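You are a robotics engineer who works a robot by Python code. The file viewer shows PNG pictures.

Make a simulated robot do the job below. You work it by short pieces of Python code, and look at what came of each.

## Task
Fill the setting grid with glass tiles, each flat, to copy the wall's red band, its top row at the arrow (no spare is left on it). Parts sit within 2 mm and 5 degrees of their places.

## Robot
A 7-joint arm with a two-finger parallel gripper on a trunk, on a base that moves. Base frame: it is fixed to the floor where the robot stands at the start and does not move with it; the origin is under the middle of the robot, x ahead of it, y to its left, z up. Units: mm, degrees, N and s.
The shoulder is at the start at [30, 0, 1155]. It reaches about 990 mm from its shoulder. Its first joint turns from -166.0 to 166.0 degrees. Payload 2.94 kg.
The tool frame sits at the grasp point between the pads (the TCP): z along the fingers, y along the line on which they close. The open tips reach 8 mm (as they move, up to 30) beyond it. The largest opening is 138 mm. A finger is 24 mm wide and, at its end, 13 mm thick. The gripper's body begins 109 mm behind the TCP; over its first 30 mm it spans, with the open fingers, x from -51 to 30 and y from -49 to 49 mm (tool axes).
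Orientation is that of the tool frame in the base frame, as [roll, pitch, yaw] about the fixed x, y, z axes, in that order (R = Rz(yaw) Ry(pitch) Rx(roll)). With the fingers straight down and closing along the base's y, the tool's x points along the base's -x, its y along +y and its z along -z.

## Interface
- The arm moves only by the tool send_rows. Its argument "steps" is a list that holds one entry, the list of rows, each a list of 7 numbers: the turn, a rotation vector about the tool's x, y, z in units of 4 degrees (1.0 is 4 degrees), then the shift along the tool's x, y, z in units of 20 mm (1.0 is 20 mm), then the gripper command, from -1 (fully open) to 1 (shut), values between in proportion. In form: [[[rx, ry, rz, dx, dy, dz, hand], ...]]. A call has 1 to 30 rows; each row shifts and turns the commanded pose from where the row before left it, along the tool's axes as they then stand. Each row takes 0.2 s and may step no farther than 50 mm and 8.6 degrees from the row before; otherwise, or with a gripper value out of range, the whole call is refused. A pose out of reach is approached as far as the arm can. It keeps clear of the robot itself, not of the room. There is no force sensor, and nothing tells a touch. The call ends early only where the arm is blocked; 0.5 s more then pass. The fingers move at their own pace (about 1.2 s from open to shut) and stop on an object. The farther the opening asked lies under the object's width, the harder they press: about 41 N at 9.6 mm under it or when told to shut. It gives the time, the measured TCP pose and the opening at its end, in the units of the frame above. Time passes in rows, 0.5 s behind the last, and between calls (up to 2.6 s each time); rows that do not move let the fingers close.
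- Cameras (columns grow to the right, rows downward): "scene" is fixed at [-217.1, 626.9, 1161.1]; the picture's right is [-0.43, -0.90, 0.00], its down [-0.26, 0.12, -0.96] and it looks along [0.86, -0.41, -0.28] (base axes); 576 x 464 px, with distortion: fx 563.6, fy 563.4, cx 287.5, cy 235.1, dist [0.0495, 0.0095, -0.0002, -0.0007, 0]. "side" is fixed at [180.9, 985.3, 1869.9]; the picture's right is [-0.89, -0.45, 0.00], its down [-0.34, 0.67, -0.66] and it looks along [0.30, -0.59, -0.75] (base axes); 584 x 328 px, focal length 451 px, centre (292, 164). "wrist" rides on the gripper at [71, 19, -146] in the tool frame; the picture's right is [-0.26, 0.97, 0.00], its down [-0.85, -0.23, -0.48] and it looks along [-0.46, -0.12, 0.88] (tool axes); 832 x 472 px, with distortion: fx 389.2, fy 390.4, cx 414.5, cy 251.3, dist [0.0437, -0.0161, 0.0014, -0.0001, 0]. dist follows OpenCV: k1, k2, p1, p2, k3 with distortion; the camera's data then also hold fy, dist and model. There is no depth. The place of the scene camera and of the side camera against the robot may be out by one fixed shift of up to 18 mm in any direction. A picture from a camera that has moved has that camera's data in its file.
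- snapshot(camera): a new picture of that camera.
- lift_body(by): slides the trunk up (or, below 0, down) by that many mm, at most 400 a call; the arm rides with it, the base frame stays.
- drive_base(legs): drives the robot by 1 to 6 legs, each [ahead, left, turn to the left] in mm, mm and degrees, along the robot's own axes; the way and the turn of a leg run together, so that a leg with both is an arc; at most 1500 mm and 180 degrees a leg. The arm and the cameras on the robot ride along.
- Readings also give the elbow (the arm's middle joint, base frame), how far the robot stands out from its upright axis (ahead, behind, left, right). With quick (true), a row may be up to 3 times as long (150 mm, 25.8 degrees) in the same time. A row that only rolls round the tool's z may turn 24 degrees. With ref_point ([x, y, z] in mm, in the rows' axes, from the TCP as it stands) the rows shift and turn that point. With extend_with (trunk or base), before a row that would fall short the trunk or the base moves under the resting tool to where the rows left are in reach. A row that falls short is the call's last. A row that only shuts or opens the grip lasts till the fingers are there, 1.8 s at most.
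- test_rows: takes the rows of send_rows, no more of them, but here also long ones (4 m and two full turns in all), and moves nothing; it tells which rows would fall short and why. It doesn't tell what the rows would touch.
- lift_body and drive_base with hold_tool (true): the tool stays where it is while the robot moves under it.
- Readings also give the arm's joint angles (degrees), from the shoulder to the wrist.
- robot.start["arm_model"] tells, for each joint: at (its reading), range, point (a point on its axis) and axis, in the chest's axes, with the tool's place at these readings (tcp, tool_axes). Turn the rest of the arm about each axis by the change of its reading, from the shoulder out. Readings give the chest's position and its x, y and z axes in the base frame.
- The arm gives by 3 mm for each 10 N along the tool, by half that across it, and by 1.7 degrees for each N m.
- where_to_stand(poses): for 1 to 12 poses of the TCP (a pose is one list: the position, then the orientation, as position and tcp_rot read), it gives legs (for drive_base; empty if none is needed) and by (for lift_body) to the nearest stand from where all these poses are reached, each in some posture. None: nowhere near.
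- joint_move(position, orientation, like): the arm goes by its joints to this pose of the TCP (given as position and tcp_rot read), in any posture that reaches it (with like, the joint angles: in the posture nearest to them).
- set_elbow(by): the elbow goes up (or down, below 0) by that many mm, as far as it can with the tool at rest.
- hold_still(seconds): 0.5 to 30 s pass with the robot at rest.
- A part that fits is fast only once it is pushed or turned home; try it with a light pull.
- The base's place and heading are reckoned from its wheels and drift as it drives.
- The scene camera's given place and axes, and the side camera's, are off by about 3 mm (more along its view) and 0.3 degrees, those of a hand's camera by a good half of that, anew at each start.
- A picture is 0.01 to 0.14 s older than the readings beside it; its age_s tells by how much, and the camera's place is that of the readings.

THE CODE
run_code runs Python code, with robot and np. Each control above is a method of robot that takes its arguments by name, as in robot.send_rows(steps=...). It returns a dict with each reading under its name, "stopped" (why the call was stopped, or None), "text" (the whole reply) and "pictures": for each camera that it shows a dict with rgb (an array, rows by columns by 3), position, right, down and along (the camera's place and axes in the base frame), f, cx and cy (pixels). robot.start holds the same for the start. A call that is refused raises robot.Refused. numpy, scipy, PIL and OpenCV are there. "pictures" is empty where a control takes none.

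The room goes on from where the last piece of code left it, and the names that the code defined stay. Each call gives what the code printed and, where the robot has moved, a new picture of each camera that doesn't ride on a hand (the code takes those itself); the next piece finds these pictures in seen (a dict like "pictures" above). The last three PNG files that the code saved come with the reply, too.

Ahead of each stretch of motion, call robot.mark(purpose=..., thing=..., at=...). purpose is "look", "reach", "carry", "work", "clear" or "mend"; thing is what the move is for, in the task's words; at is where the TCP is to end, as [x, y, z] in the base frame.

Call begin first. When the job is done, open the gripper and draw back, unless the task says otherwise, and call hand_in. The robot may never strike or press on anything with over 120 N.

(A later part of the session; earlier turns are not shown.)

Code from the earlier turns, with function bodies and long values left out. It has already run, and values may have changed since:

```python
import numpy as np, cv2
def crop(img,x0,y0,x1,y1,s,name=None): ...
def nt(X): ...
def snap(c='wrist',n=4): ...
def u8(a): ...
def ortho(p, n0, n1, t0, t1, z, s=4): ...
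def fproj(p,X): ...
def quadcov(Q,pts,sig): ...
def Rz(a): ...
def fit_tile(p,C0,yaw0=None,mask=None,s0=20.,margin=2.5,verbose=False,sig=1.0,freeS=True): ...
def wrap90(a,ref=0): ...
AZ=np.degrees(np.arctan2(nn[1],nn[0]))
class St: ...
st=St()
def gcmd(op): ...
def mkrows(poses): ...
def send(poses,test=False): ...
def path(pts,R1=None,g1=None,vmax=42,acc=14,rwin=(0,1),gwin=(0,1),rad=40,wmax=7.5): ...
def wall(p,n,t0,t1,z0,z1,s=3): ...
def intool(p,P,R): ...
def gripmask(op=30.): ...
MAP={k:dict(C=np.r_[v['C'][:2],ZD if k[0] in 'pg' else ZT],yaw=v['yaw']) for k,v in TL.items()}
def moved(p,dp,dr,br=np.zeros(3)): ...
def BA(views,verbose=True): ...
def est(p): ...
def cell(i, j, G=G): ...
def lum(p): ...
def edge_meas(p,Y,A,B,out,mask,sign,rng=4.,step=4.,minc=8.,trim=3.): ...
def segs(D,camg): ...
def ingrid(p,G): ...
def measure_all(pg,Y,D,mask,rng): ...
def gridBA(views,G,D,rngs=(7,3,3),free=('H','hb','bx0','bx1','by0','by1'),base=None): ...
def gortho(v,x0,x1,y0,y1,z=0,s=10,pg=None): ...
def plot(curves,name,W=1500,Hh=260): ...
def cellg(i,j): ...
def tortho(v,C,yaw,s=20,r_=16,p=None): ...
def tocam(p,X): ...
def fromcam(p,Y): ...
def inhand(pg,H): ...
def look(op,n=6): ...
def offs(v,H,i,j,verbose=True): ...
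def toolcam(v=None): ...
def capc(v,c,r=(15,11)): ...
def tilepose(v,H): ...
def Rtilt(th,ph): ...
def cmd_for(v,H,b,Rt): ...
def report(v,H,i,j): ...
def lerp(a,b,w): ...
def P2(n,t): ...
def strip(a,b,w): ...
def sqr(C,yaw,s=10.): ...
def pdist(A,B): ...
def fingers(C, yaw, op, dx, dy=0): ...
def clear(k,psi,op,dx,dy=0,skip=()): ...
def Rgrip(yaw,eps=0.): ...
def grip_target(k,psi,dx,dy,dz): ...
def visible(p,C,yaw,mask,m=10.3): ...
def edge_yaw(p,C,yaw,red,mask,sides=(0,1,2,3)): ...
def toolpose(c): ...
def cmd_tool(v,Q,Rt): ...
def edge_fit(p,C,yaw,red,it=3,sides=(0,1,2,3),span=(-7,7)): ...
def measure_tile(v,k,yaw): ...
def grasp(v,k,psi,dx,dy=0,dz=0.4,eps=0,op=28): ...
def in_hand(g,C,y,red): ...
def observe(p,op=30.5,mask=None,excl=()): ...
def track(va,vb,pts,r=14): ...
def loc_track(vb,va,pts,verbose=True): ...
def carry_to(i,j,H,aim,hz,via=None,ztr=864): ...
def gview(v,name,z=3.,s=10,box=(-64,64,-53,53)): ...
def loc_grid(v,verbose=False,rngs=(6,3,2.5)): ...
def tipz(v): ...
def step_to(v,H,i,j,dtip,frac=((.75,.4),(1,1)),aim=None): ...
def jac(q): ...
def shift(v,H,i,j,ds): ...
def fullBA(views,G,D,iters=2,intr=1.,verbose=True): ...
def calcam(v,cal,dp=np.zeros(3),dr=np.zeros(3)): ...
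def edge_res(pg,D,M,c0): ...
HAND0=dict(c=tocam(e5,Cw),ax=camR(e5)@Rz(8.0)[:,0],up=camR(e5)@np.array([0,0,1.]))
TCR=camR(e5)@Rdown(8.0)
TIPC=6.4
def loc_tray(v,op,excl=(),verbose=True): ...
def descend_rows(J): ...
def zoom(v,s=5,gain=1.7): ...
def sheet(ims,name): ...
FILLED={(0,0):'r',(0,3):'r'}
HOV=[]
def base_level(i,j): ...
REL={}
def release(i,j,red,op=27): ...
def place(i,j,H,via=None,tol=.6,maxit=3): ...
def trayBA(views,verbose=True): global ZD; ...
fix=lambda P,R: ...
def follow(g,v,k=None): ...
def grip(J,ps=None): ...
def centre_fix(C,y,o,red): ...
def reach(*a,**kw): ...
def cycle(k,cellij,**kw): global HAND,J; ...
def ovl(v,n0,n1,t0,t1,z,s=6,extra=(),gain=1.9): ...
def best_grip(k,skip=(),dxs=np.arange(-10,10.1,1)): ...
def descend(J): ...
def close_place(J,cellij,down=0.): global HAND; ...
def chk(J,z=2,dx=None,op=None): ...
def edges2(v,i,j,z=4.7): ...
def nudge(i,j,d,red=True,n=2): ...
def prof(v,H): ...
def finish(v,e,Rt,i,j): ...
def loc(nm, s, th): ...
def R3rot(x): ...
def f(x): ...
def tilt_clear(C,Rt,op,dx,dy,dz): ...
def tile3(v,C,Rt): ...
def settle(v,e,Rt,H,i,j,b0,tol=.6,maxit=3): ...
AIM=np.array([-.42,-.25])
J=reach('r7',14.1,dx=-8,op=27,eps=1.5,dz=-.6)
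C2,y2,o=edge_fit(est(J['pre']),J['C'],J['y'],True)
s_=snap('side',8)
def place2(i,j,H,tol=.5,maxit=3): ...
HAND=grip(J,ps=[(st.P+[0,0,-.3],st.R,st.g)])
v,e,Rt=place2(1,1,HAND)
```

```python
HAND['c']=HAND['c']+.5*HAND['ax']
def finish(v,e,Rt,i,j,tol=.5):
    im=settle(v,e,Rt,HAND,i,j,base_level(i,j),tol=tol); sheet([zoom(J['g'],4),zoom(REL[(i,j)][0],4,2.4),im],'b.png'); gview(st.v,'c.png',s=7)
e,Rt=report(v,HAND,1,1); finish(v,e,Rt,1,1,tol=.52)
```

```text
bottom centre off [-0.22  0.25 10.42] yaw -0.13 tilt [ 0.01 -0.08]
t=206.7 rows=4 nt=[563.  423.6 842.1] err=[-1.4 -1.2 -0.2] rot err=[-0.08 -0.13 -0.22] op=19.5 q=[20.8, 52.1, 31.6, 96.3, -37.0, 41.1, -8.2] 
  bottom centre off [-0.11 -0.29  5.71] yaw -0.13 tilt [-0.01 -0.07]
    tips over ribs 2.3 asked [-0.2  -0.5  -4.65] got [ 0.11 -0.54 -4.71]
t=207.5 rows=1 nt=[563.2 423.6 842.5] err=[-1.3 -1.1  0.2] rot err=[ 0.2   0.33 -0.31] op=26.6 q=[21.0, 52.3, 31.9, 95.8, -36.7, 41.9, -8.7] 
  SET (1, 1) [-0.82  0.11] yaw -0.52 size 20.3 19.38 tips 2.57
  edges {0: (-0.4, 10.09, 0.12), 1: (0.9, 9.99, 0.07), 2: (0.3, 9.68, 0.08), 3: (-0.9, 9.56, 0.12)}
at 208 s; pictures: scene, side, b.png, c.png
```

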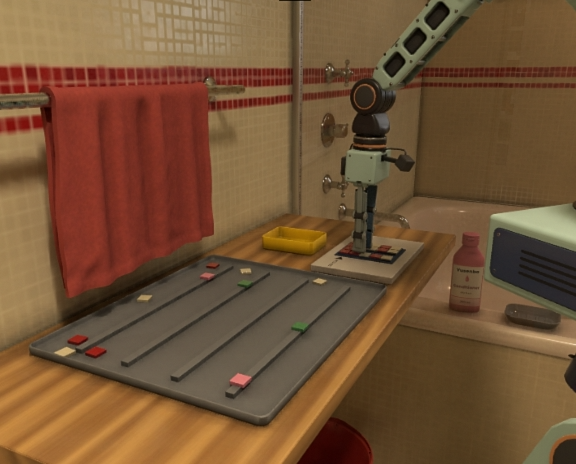

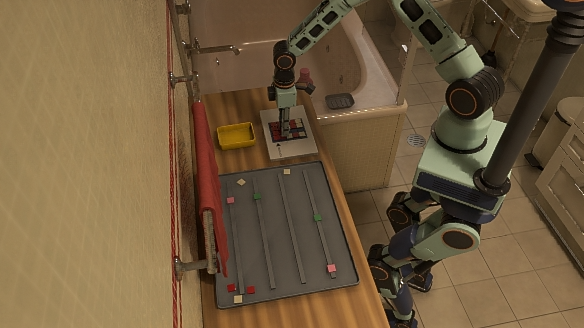

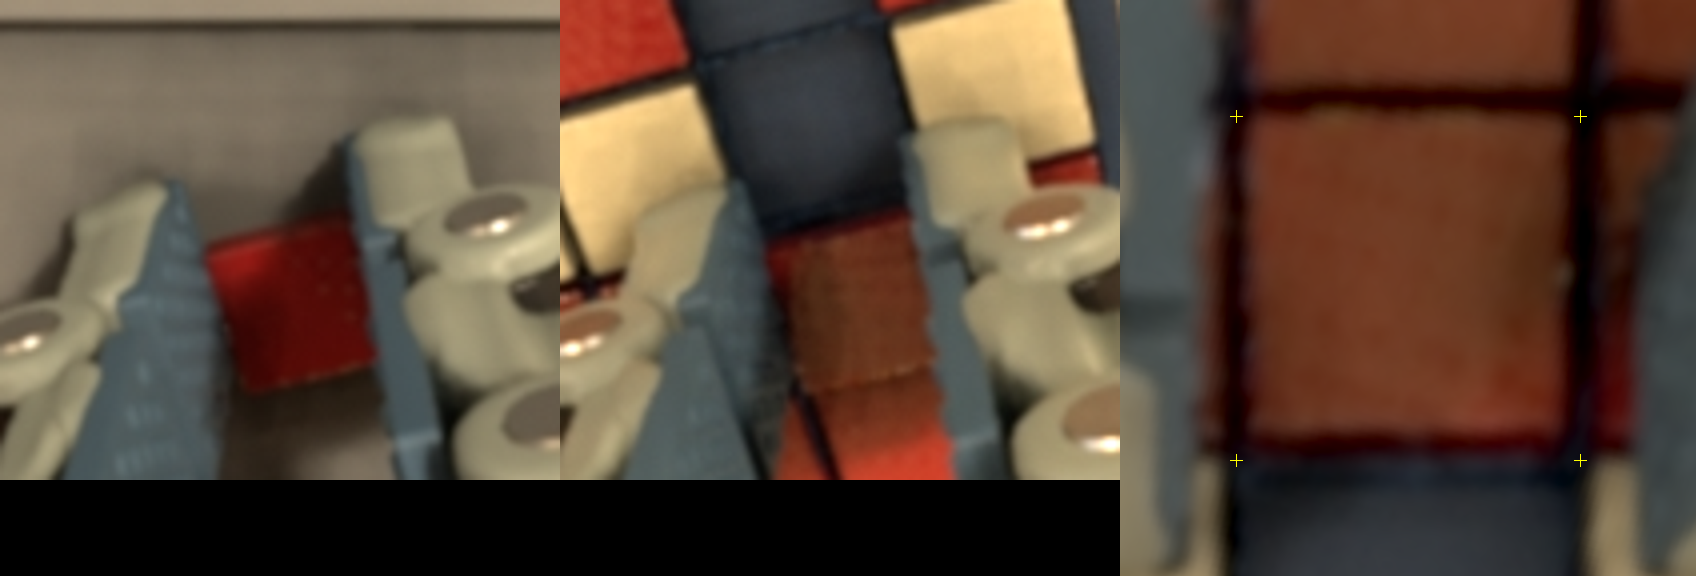

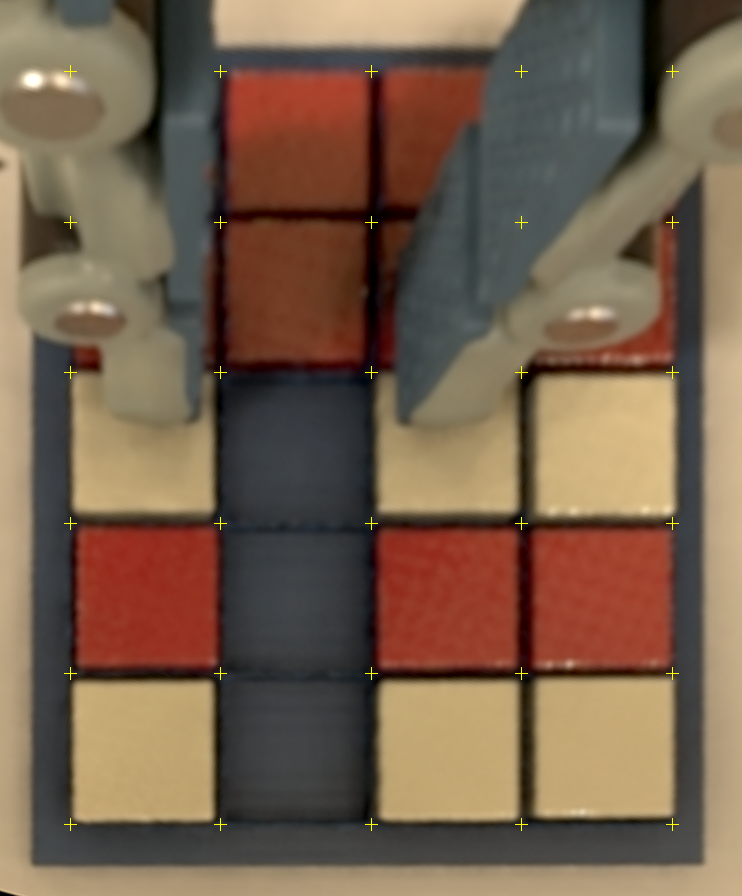

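```python
print([(dx,)+clear('c9',35,26,dx) for dx in(-5,-6,-7,-8)])
J=reach('c9',35.,dx=-7,op=26,eps=1.5,dz=-.6); chk(J)
s_=snap('side',8); crop(u8(s_['rgb']*1.5),180,70,310,235,6).save('c.png')
```

```text
[(-5, 4.6, 'rimR', 796.0), (-6, 4.0, 'rimR', 795.2), (-7, 3.4, 'rimR', 794.4), (-8, 2.8, 'rimR', 793.6)]
c9 clearance (3.4, 'rimR', 794.4)
t=210.1 rows=10 nt=[727.2 252.3 833.5] err=[-0.5 -1.4  0.1] rot err=[0.12 0.07 0.22] op=25.8 q=[-2.3, 64.9, 39.1, 74.8, -43.0, 54.0, -24.0] 
  tray fit: d [-1.55 -0.51  0.42 -0.07  0.08  0.06] cam-cmd [-1.03 -1.46 -0.39] {'g2': [0.2, -0.5]}
  c9: moved [0.37 1.84] size 19.93 x 19.96 yaw map 34.96 now 35.34 [35.2, 35.5, 35.2, 35.5]
  tool now [-8.86 -0.44  8.  ]
ZD 804.78 slope [ 0.04 -0.65] cost 41.9 55
  c9: moved [0.51 1.41] size 19.92 x 19.95 yaw map 34.96 now 35.34 [35.2, 35.5, 35.2, 35.5]
  tool after map update [-8.82 -0.44  7.92]
at 210 s; pictures: scene, side, a.png, b.png, c.png
```

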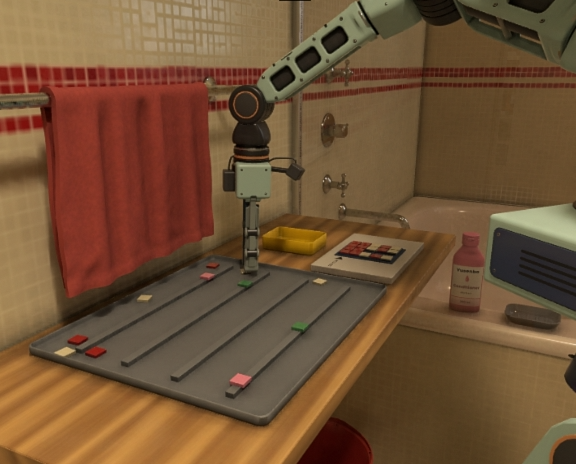

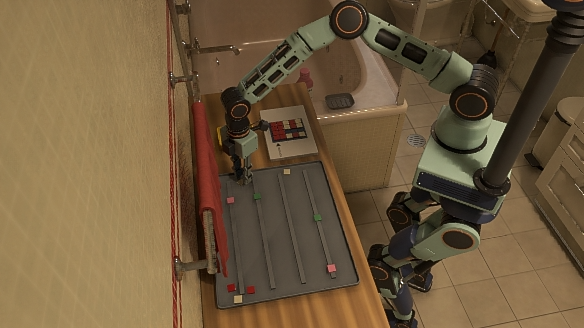

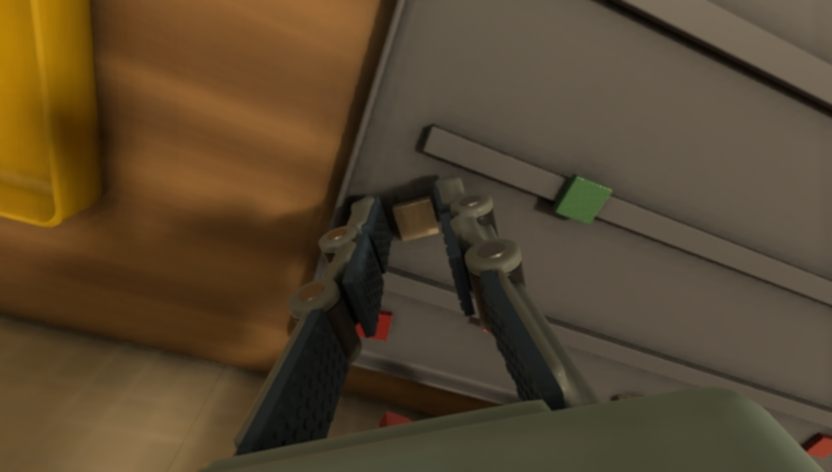

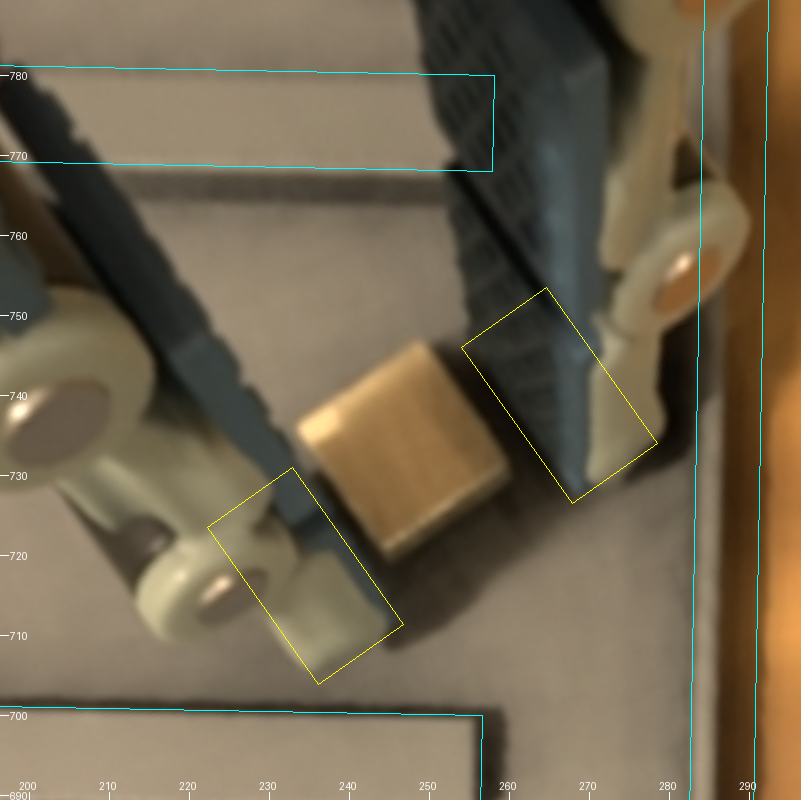

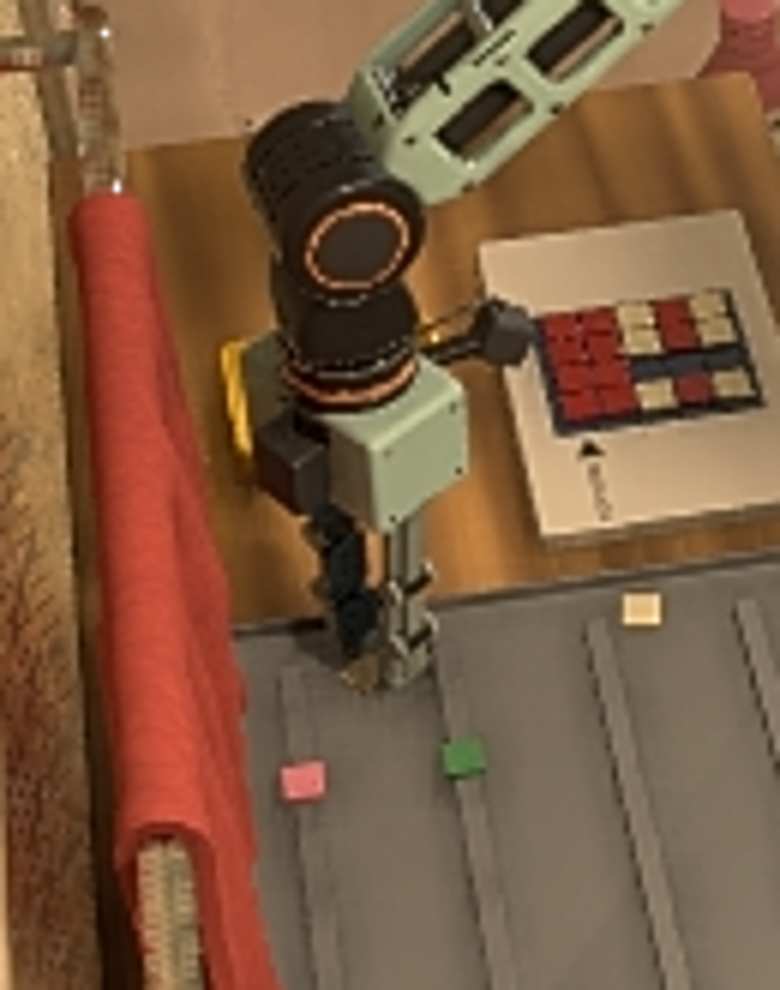

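```python
J['dx']=-4.5
d=descend(J); zoom(J['pre'],5,2.2).save('a.png')
C2,y2,o=edge_fit(est(J['pre']),J['C'],J['y'],False); print((Rz(y2).T@(C2-J['C'])).round(2),round(y2-J['y'],2),{i:round(a[2],2) for i,a in o.items()}, 'cmd z',st.P[2].round(2))
```

```text
t=211.0 rows=3 nt=[730.2 249.9 824.3] err=[-0.5 -1.9 -0.5] rot err=[0.12 0.07 0.02] op=25.8 q=[-3.0, 66.0, 38.6, 73.8, -43.1, 53.7, -23.8] 
  descent error [0. 0. 0.] 0 marks
  tool at tile [-4.23  0.08 -0.49] wanted -4.5 0 -0.6
[0.44 0.66 0.  ] -0.49 {0: 9.92, 1: 9.89, 2: 9.92, 3: 9.89} cmd z 824.83
at 211 s; pictures: scene, side, a.png
```

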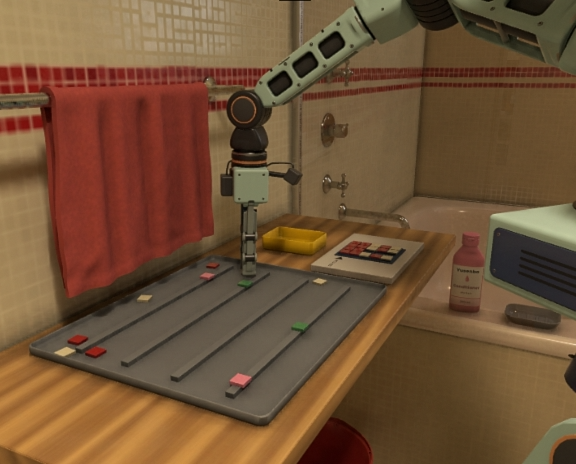

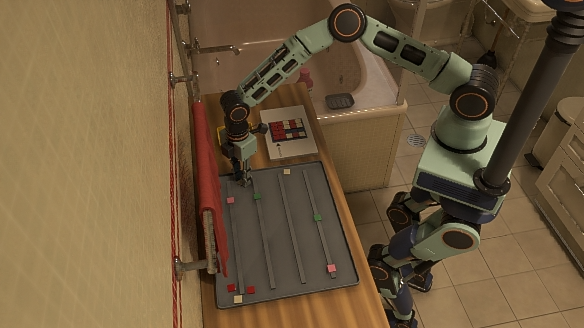

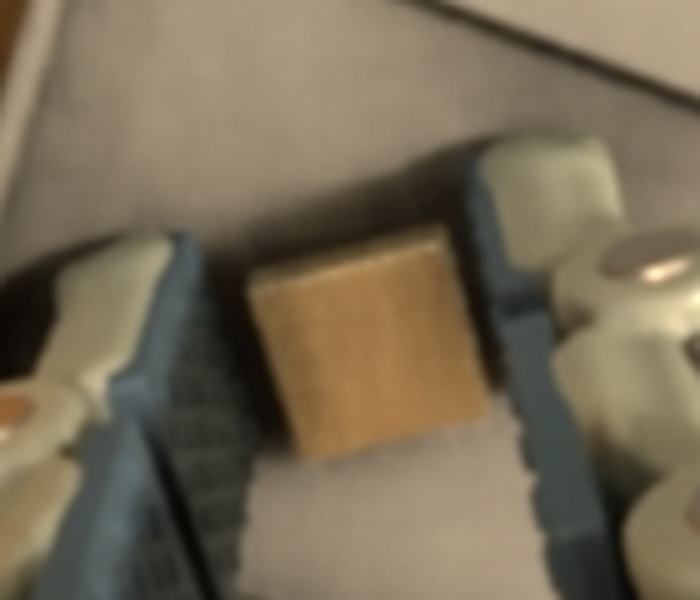

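```python
HAND=grip(J,ps=[(st.P+[0,0,-.15],st.R,st.g)])
v,e,Rt=place2(2,1,HAND)
```

```text
t=211.9 rows=3 nt=[730.2 249.8 824.6] err=[-0.5 -1.8 -0.1] rot err=[0.12 0.07 0.02] op=19.6 q=[-3.0, 66.0, 38.6, 73.8, -43.1, 53.6, -23.8] 
  descent error [0. 0. 0.] 0 marks
  in hand: pre-grip [4.17 0.03 0.61] now [4.56 0.   0.61] edges {0: (1.2, 10.39), 2: (0.6, 9.61), 3: (-1.6, 8.81)}
t=214.5 rows=11 nt=[544.5 424.5 846.2] err=[-1.1 -2.7 -0.4] rot err=[-0.06  0.13  0.08] op=19.6 q=[23.3, 50.5, 32.6, 99.7, -38.2, 40.2, -8.0] 
  bottom centre off [-0.5   0.19  8.72] yaw 0.14 tilt [-0.24  0.05]
    tips 3.41
-12.5 [15. 13.  8.] [7. 7. 8.]
-12.0 [16. 12.  7.] [9. 8. 7.]
-11.5 [20. 16. 10.] [19. 17. 12.]
-11.0 [29. 24. 15.] [34. 30. 22.]
-10.5 [36. 29. 19.] [45. 38. 27.]
-10.0 [45. 37. 23.] [51. 43. 30.]
-9.5 [59. 49. 33.] [58. 49. 34.]
-9.0 [69. 57. 38.] [62. 52. 36.]
-8.5 [68. 54. 35.] [61. 51. 34.]
-8.0 [64. 50. 30.] [59. 50. 32.]
8.0 [69. 52. 30.] [51. 41. 24.]
8.5 [70. 53. 31.] [52. 41. 25.]
9.0 [69. 53. 33.] [53. 42. 25.]
9.5 [68. 54. 37.] [52. 39. 23.]
10.0 [66. 55. 40.] [44. 29. 16.]
10.5 [64. 55. 43.] [35. 18.  7.]
11.0 [64. 56. 46.] [31. 13.  4.]
11.5 [65. 57. 47.] [32. 13.  6.]
12.0 [66. 59. 48.] [33. 14.  6.]
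12.5 [67. 60. 50.] [35. 14.  7.]
at 215 s; pictures: scene, side, a.png
```

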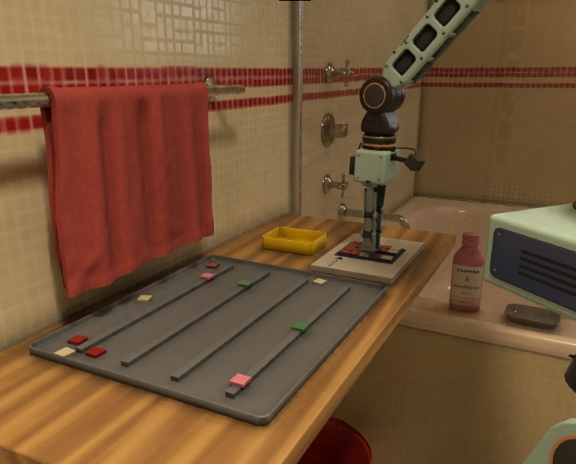

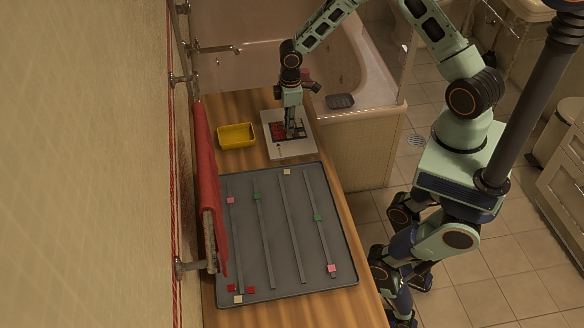

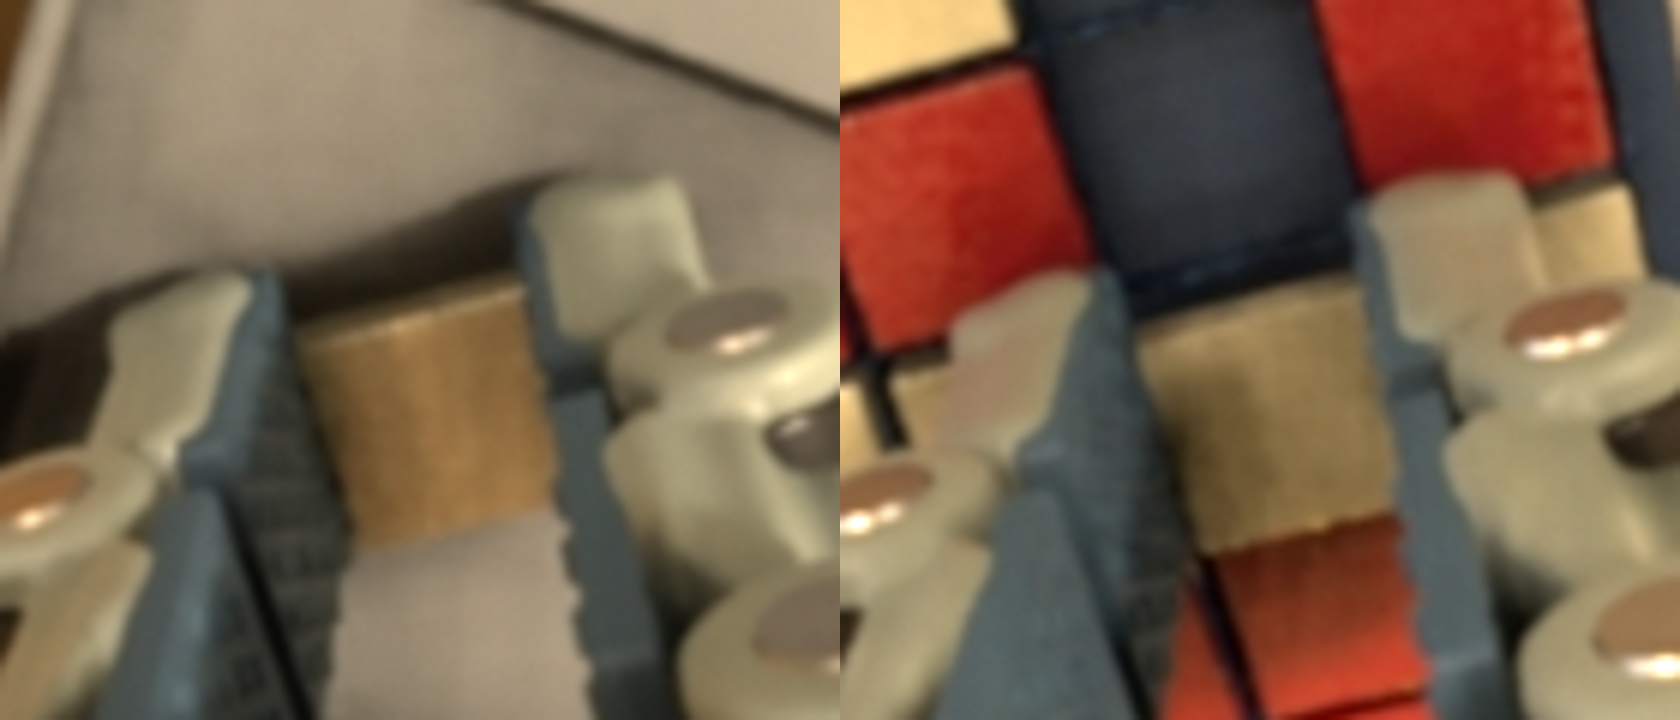

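```python
HAND['c']=HAND['c']+.35*HAND['ax']; AIM=np.array([-.33,-.25])
e,Rt=report(v,HAND,2,1); finish(v,e,Rt,2,1,tol=.48)
```

```text
bottom centre off [-0.15  0.19  8.72] yaw 0.14 tilt [-0.24  0.05]
t=215.4 rows=4 nt=[544.5 423.7 842.8] err=[-1.7 -1.6 -0.8] rot err=[-0.08 -0.01  0.18] op=19.6 q=[23.2, 50.7, 32.5, 99.6, -38.4, 40.0, -7.9] 
  bottom centre off [ 0.24 -0.07  6.73] yaw 0.15 tilt [-0.23  0.04]
    tips over ribs 3.42 asked [-0.18 -0.44 -3.06] got [ 0.39 -0.26 -1.99]
t=216.1 rows=3 nt=[544.5 424.2 842.6] err=[-1.1 -1.6  0.1] rot err=[-0.08 -0.01  0.18] op=19.6 q=[23.2, 50.8, 32.4, 99.6, -38.4, 39.9, -8.0] 
  bottom centre off [-0.5  -0.76  5.59] yaw 0.15 tilt [-0.27  0.02]
    tips over ribs 2.29 asked [-0.46 -0.14 -1.07] got [-0.75 -0.69 -1.14]
t=217.1 rows=3 nt=[544.8 422.6 842. ] err=[-1.7 -0.6 -0.5] rot err=[-0.08 -0.01  0.18] op=19.6 q=[23.2, 50.7, 32.3, 99.9, -38.5, 39.7, -7.8] 
  bottom centre off [-0.94  0.32  5.52] yaw 0.15 tilt [-0.24  0.03]
    tips over ribs 2.22 asked [0.14 0.41 0.  ] got [-0.43  1.07 -0.07]
Traceback (most recent call last):
  File "code121", line 2, in <module>
    e,Rt=report(v,HAND,2,1); finish(v,e,Rt,2,1,tol=.48)
                             ~~~~~~^^^^^^^^^^^^^^^^^^^^
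  File "code117", line 3, in finish
    im=settle(v,e,Rt,HAND,i,j,base_level(i,j),tol=tol); sheet([zoom(J['g'],4),zoom(REL[(i,j)][0],4,2.4),im],'b.png'); gview(st.v,'c.png',s=7)
  File "code105", line 6, in settle
    assert it<maxit,'not centred'
           ^^^^^^^^
AssertionError: not centred
at 217 s; pictures: scene, side
```

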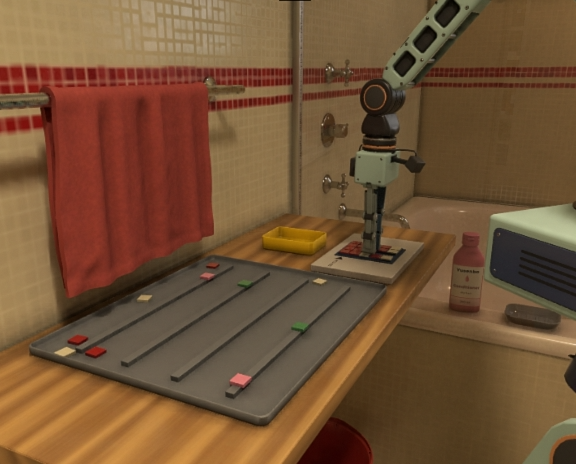

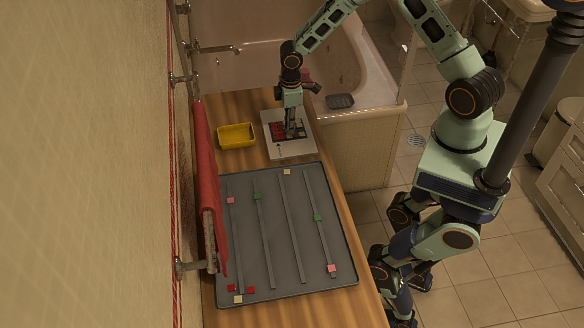

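```python
v,e=shift(st.v,HAND,2,1,[np.array([.6,-.4,0])*w for w in(.33,.67,1)]); st.v=v
```

```text
t=218.0 rows=3 nt=[546.4 423.  842.7] err=[-0.9  0.1  0.2] rot err=[-0.04  0.27  0.08] op=19.6 q=[23.1, 50.9, 32.4, 99.5, -38.4, 40.0, -7.9] 
  bottom centre off [ 0.5  -0.43  5.71] yaw 0.16 tilt [-0.27  0.02]
    tips over ribs 2.42 asked [ 0.6 -0.4  0. ] got [ 1.43 -0.75  0.19]
at 218 s; pictures: scene, side
```

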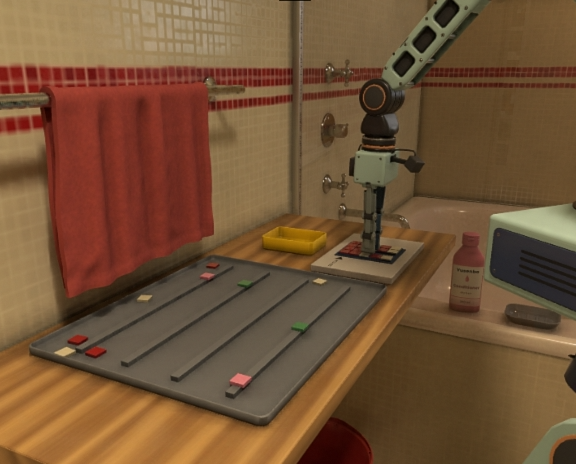

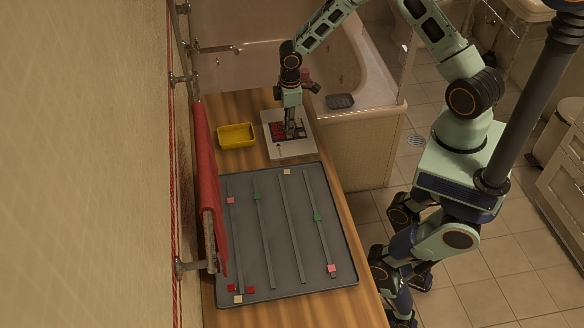

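```python
v,e=shift(st.v,HAND,2,1,[np.array([-.5,.1,0])*w for w in(.33,.67,1)]); st.v=v
def ok(e): return -.8<e[0]<.1 and -.72<e[1]<.12
def letgo(i,j):
    v=st.v; v2,im=release(i,j,HAND['red']); FILLED[(i,j)]='r' if HAND['red'] else 'c'; st.v=v2; REL[(i,j)]=(v,v2); print('  edges',edges2(v2,i,j))
    sheet([zoom(J['g'],4),zoom(v,4,2.4),im],'b.png'); gview(st.v,'c.png',s=7)
if ok(e): letgo(2,1)
```

```text
t=218.8 rows=3 nt=[544.4 424.3 842.3] err=[-1.3 -2.  -0.2] rot err=[-0.08 -0.01  0.08] op=19.6 q=[23.2, 50.8, 32.4, 99.6, -38.4, 39.9, -8.0] 
  bottom centre off [-0.44 -0.73  5.52] yaw 0.14 tilt [-0.22  0.05]
    tips over ribs 2.2 asked [-0.5  0.1  0. ] got [-0.94 -0.3  -0.2 ]
at 219 s; pictures: scene, side
```

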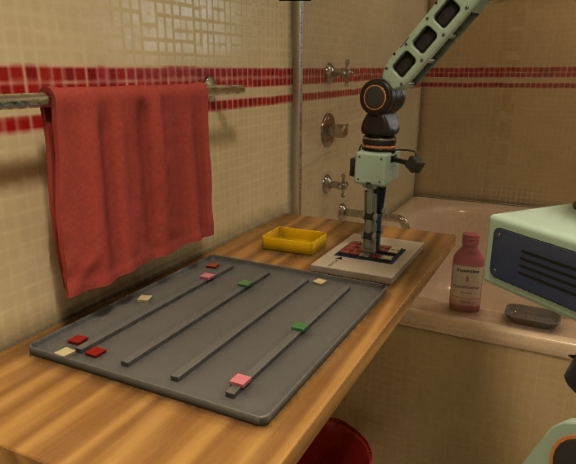

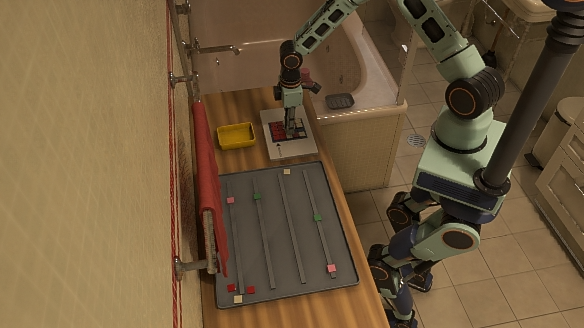

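```python
letgo(2,1)
```

```text
t=219.4 rows=1 nt=[544.4 424.3 842.6] err=[-1.3 -2.   0.1] rot err=[-0.08 -0.01  0.08] op=26.9 q=[23.2, 50.8, 32.4, 99.6, -38.4, 39.9, -8.0] 
  SET (2, 1) [-0.09 -0.05] yaw 1.06 size 19.93 19.6 tips 2.52
  edges {0: (0.7, 10.06, 0.04), 1: (0.9, 9.81, 0.1), 2: (1.5, 9.86, 0.06), 3: (1.0, 9.98, 0.04)}
at 219 s; pictures: scene, side, b.png, c.png
```

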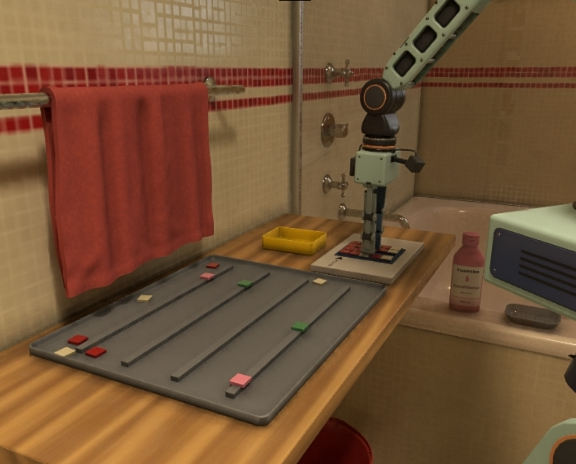

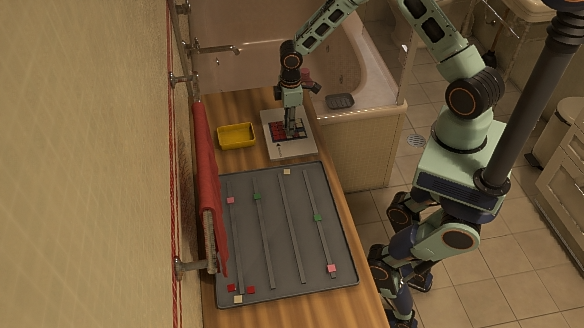

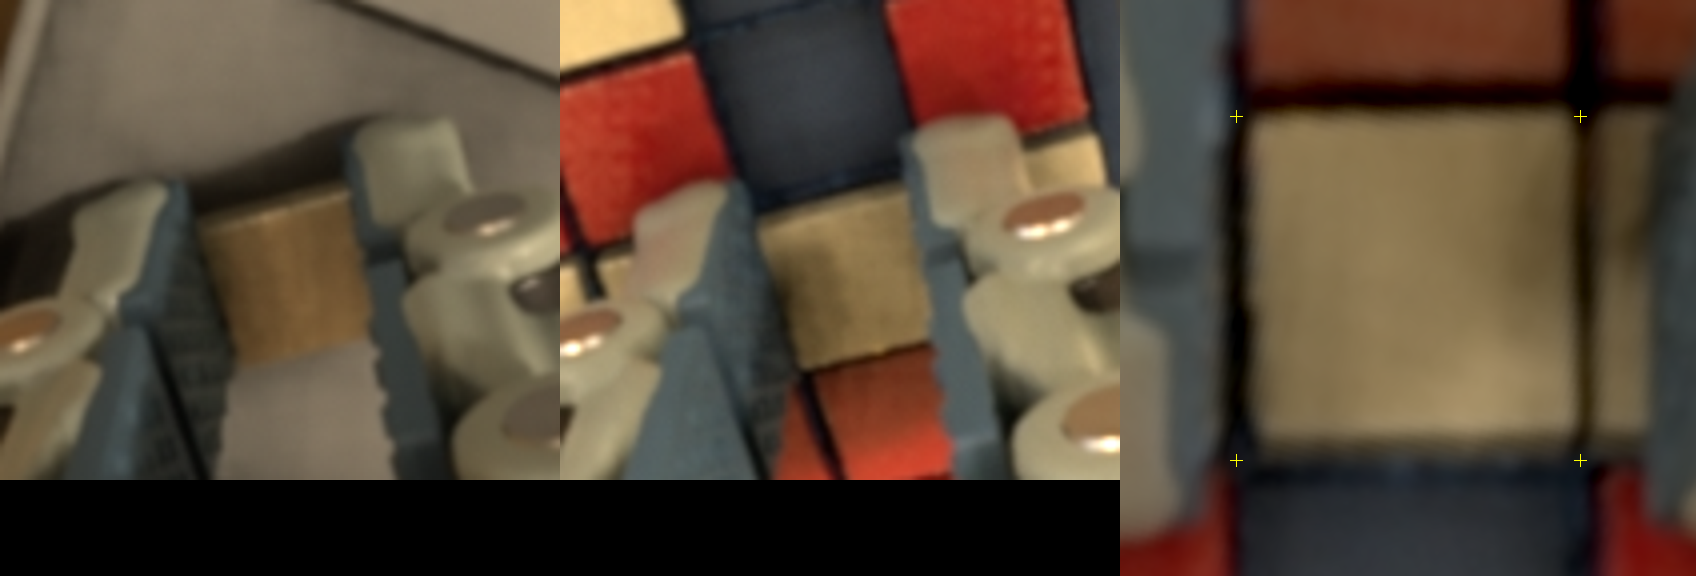

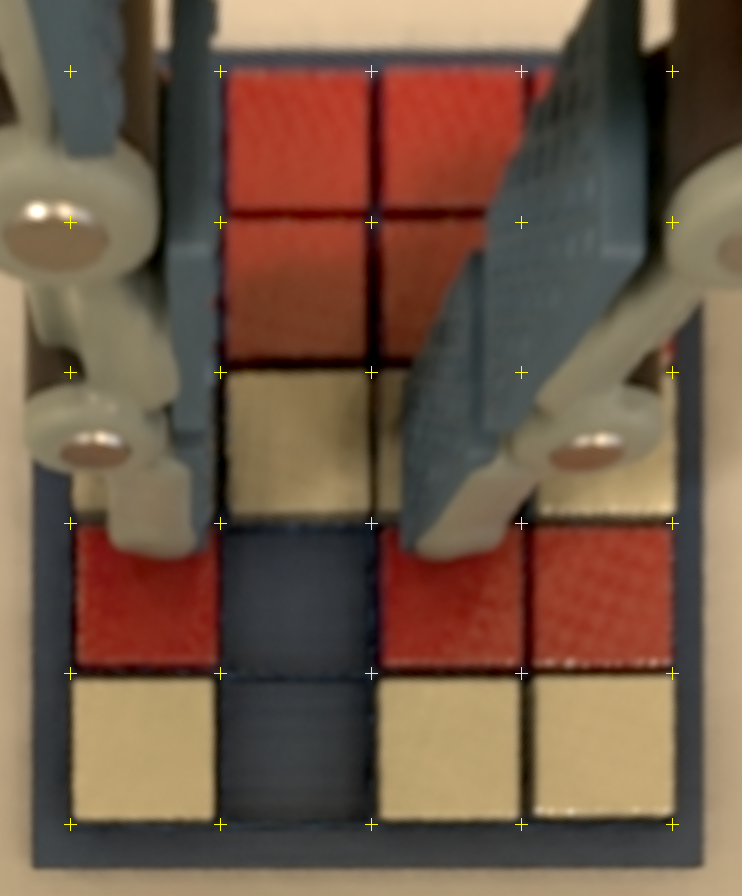

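```python
AIM=np.array([-.45,-.45])
print(nt(MAP['r8']['C']),wrap90(MAP['r8']['yaw']-AZ),clear('r8',-3.3,27,-8))
J=reach('r8',-3.3,dx=-8,op=27,eps=1.8,dz=-.6); chk(J)
s_=snap('side',8); crop(u8(s_['rgb']*1.5),180,160,310,325,6).save('c.png')
```

```text
[ 759.1 -113.   797. ] -3.2532628241584476 (8.1, 'rimL', 804.4)
r8 clearance (8.1, 'rimL', 804.4)
t=223.6 rows=18 nt=[ 748.6 -113.7  833.9] err=[-1.4 -1.5  0.8] rot err=[ 0.13  0.34 -0.07] op=26.9 q=[-44.0, 68.5, 31.1, 59.9, -34.8, 58.3, 40.9] 
  tray fit: d [ 0.51  0.18  0.13 -0.03 -0.12 -0.  ] cam-cmd [ 0.17 -1.25  0.34] {'c10': [-0.1, 0.4]}
  r8: moved [-0.32  1.27] size 20.75 x 21.19 yaw map -3.25 now -2.51 [-4.3, -2.4, -2.2, -2.8]
  tool now [-8.46 -1.73  8.59]
ZD 804.73 slope [ 0.07 -0.8 ] cost 41.0 49
  r8: moved [-0.56  0.94] size 20.76 x 21.20 yaw map -3.25 now -2.50 [-4.3, -2.3, -2.2, -2.8]
  tool after map update [-8.5  -1.72  8.67]
at 224 s; pictures: scene, side, a.png, b.png, c.png
```

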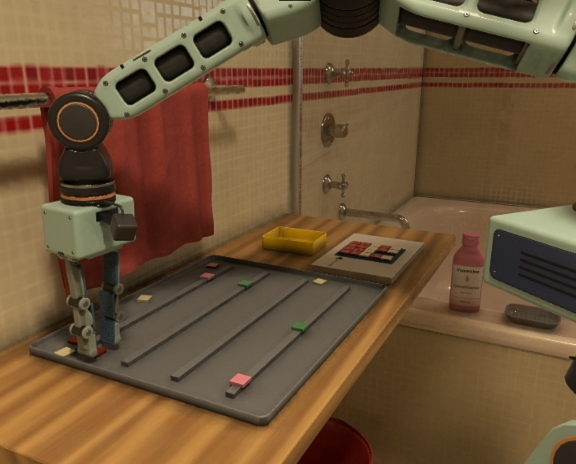

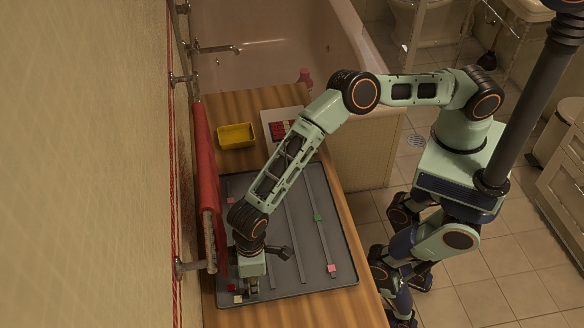

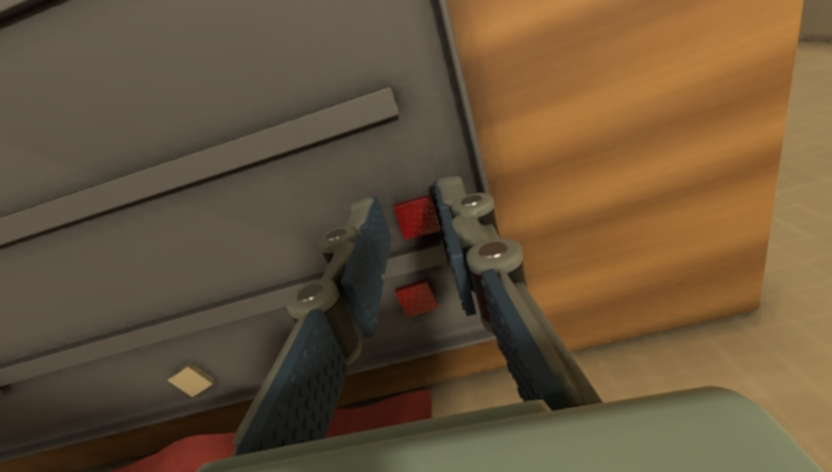

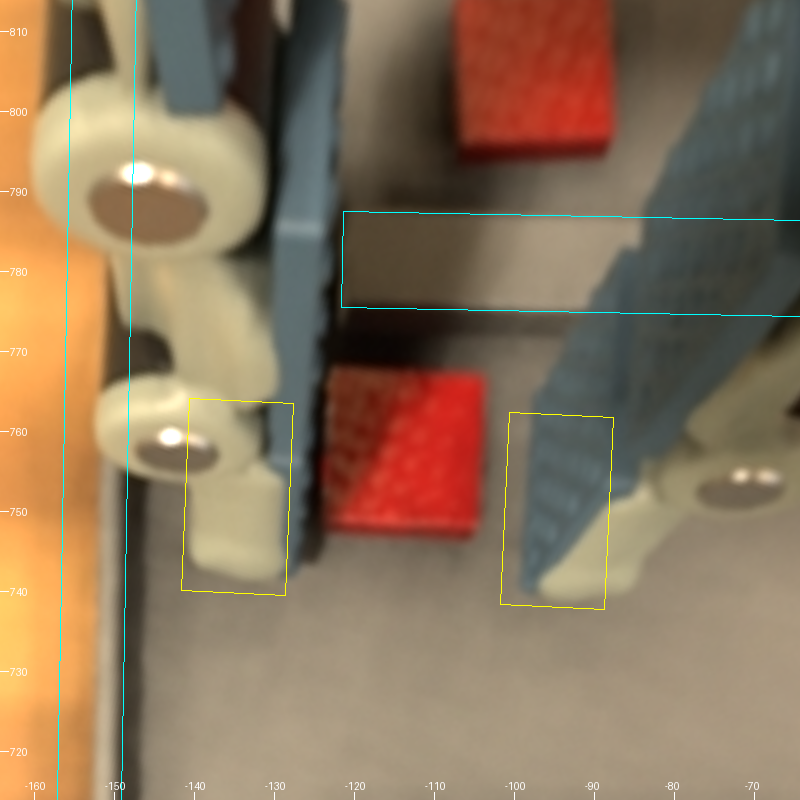

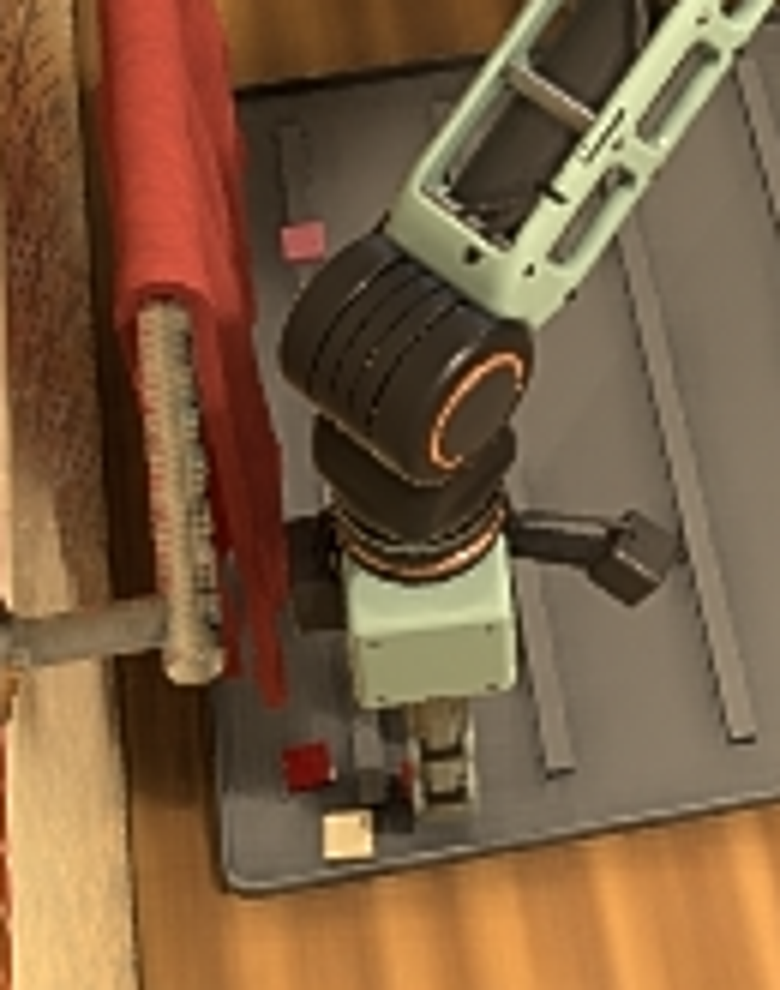

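```python
J['dy']=-.7; J['dx']=-8.
d=descend(J); zoom(J['pre'],5,2.2).save('a.png')
C2,y2,o=edge_fit(est(J['pre']),J['C'],J['y'],True); print((Rz(y2).T@(C2-J['C'])).round(2),round(y2-J['y'],2),{i:round(a[2],2) for i,a in o.items()}, 'cmd z',st.P[2].round(2))
```

```text
t=224.4 rows=3 nt=[ 749.9 -113.3  825. ] err=[ 0.1 -2.2  1.1] rot err=[ 0.27  0.32 -0.19] op=26.9 q=[-44.2, 69.6, 31.0, 59.2, -35.0, 57.8, 39.9] 
  descent error [ 0.91 -0.02  0.36] 1 marks
  tool at tile [-7.5  -1.22 -0.34] wanted -8.0 -0.7 -0.6
[-0.37 -0.96  0.  ] -0.22 {0: 10.31, 1: 9.82, 2: 10.31, 3: 9.82} cmd z 823.85
at 224 s; pictures: scene, side, a.png
```

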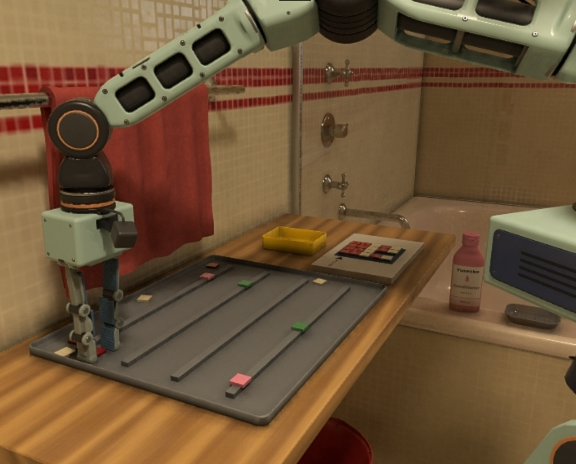

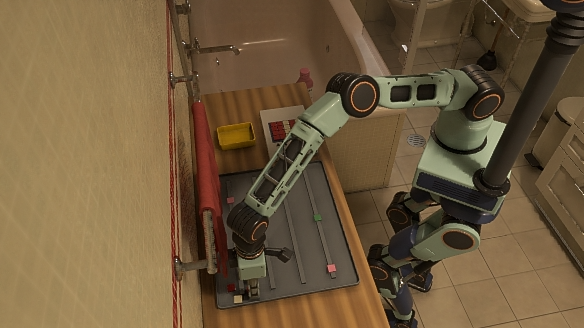

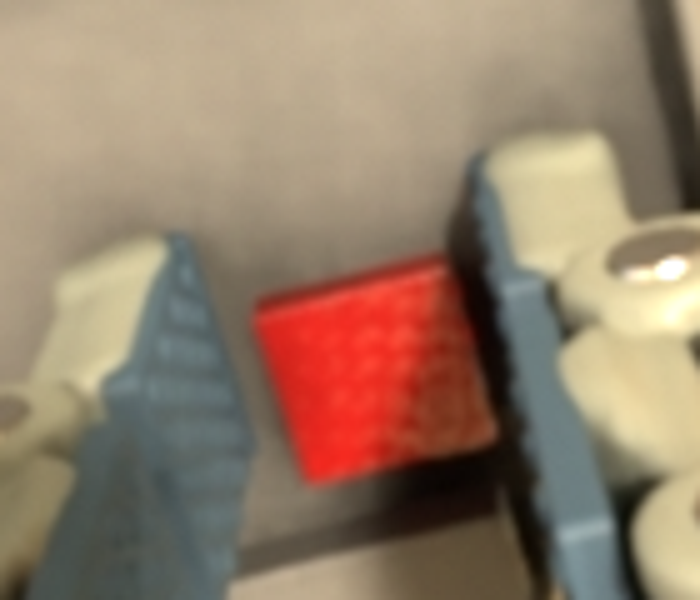

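```python
HAND=grip(J,ps=[(st.P+[0,0,-.3],st.R,st.g)])
v,e,Rt=place2(3,1,HAND)
```

```text
t=225.3 rows=3 nt=[ 750.1 -115.1  825.6] err=[-0.9 -0.6  2. ] rot err=[ 0.27  0.32 -0.19] op=19.8 q=[-44.3, 69.5, 31.0, 59.3, -35.0, 57.8, 40.0] 
  descent error [ 0.93 -0.26  0.4 ] 1 marks
  in hand: pre-grip [7.56 1.26 0.58] now [ 7.77 -0.    0.58] edges {0: (-2.9, 10.18), 2: (0.1, 10.63), 3: (-0.0, 9.28)}
t=229.6 rows=19 nt=[520.8 425.1 847.4] err=[-0.1 -2.5  0.8] rot err=[ 0.12  0.23 -0.11] op=19.8 q=[25.8, 48.3, 32.3, 104.0, -38.0, 37.9, -9.0] 
  bottom centre off [-0.48 -0.59  9.7 ] yaw -0.03 tilt [-0.33  0.2 ]
    tips 4.36
-12.5 [52. 46. 39.] [5. 4. 4.]
-12.0 [54. 44. 38.] [8. 3. 4.]
-11.5 [54. 39. 32.] [15.  4.  5.]
-11.0 [54. 29. 23.] [23.  6.  6.]
-10.5 [56. 21. 16.] [29.  8.  7.]
-10.0 [65. 20. 16.] [34. 12.  9.]
-9.5 [78. 26. 21.] [39. 16. 11.]
-9.0 [87. 29. 23.] [41. 19. 12.]
-8.5 [88. 24. 19.] [41. 19. 11.]
-8.0 [87. 20. 15.] [41. 20. 11.]
8.0 [58. 17. 10.] [45. 23. 13.]
8.5 [57. 17. 10.] [45. 23. 13.]
9.0 [53. 17. 10.] [47. 26. 14.]
9.5 [45. 15. 10.] [50. 32. 18.]
10.0 [31. 11.  6.] [52. 37. 22.]
10.5 [18.  6.  3.] [52. 39. 23.]
11.0 [11.  4.  2.] [52. 40. 23.]
11.5 [9. 5. 3.] [53. 42. 24.]
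12.0 [8. 5. 3.] [54. 43. 25.]
12.5 [7. 5. 3.] [56. 45. 26.]
at 230 s; pictures: scene, side, a.png
```

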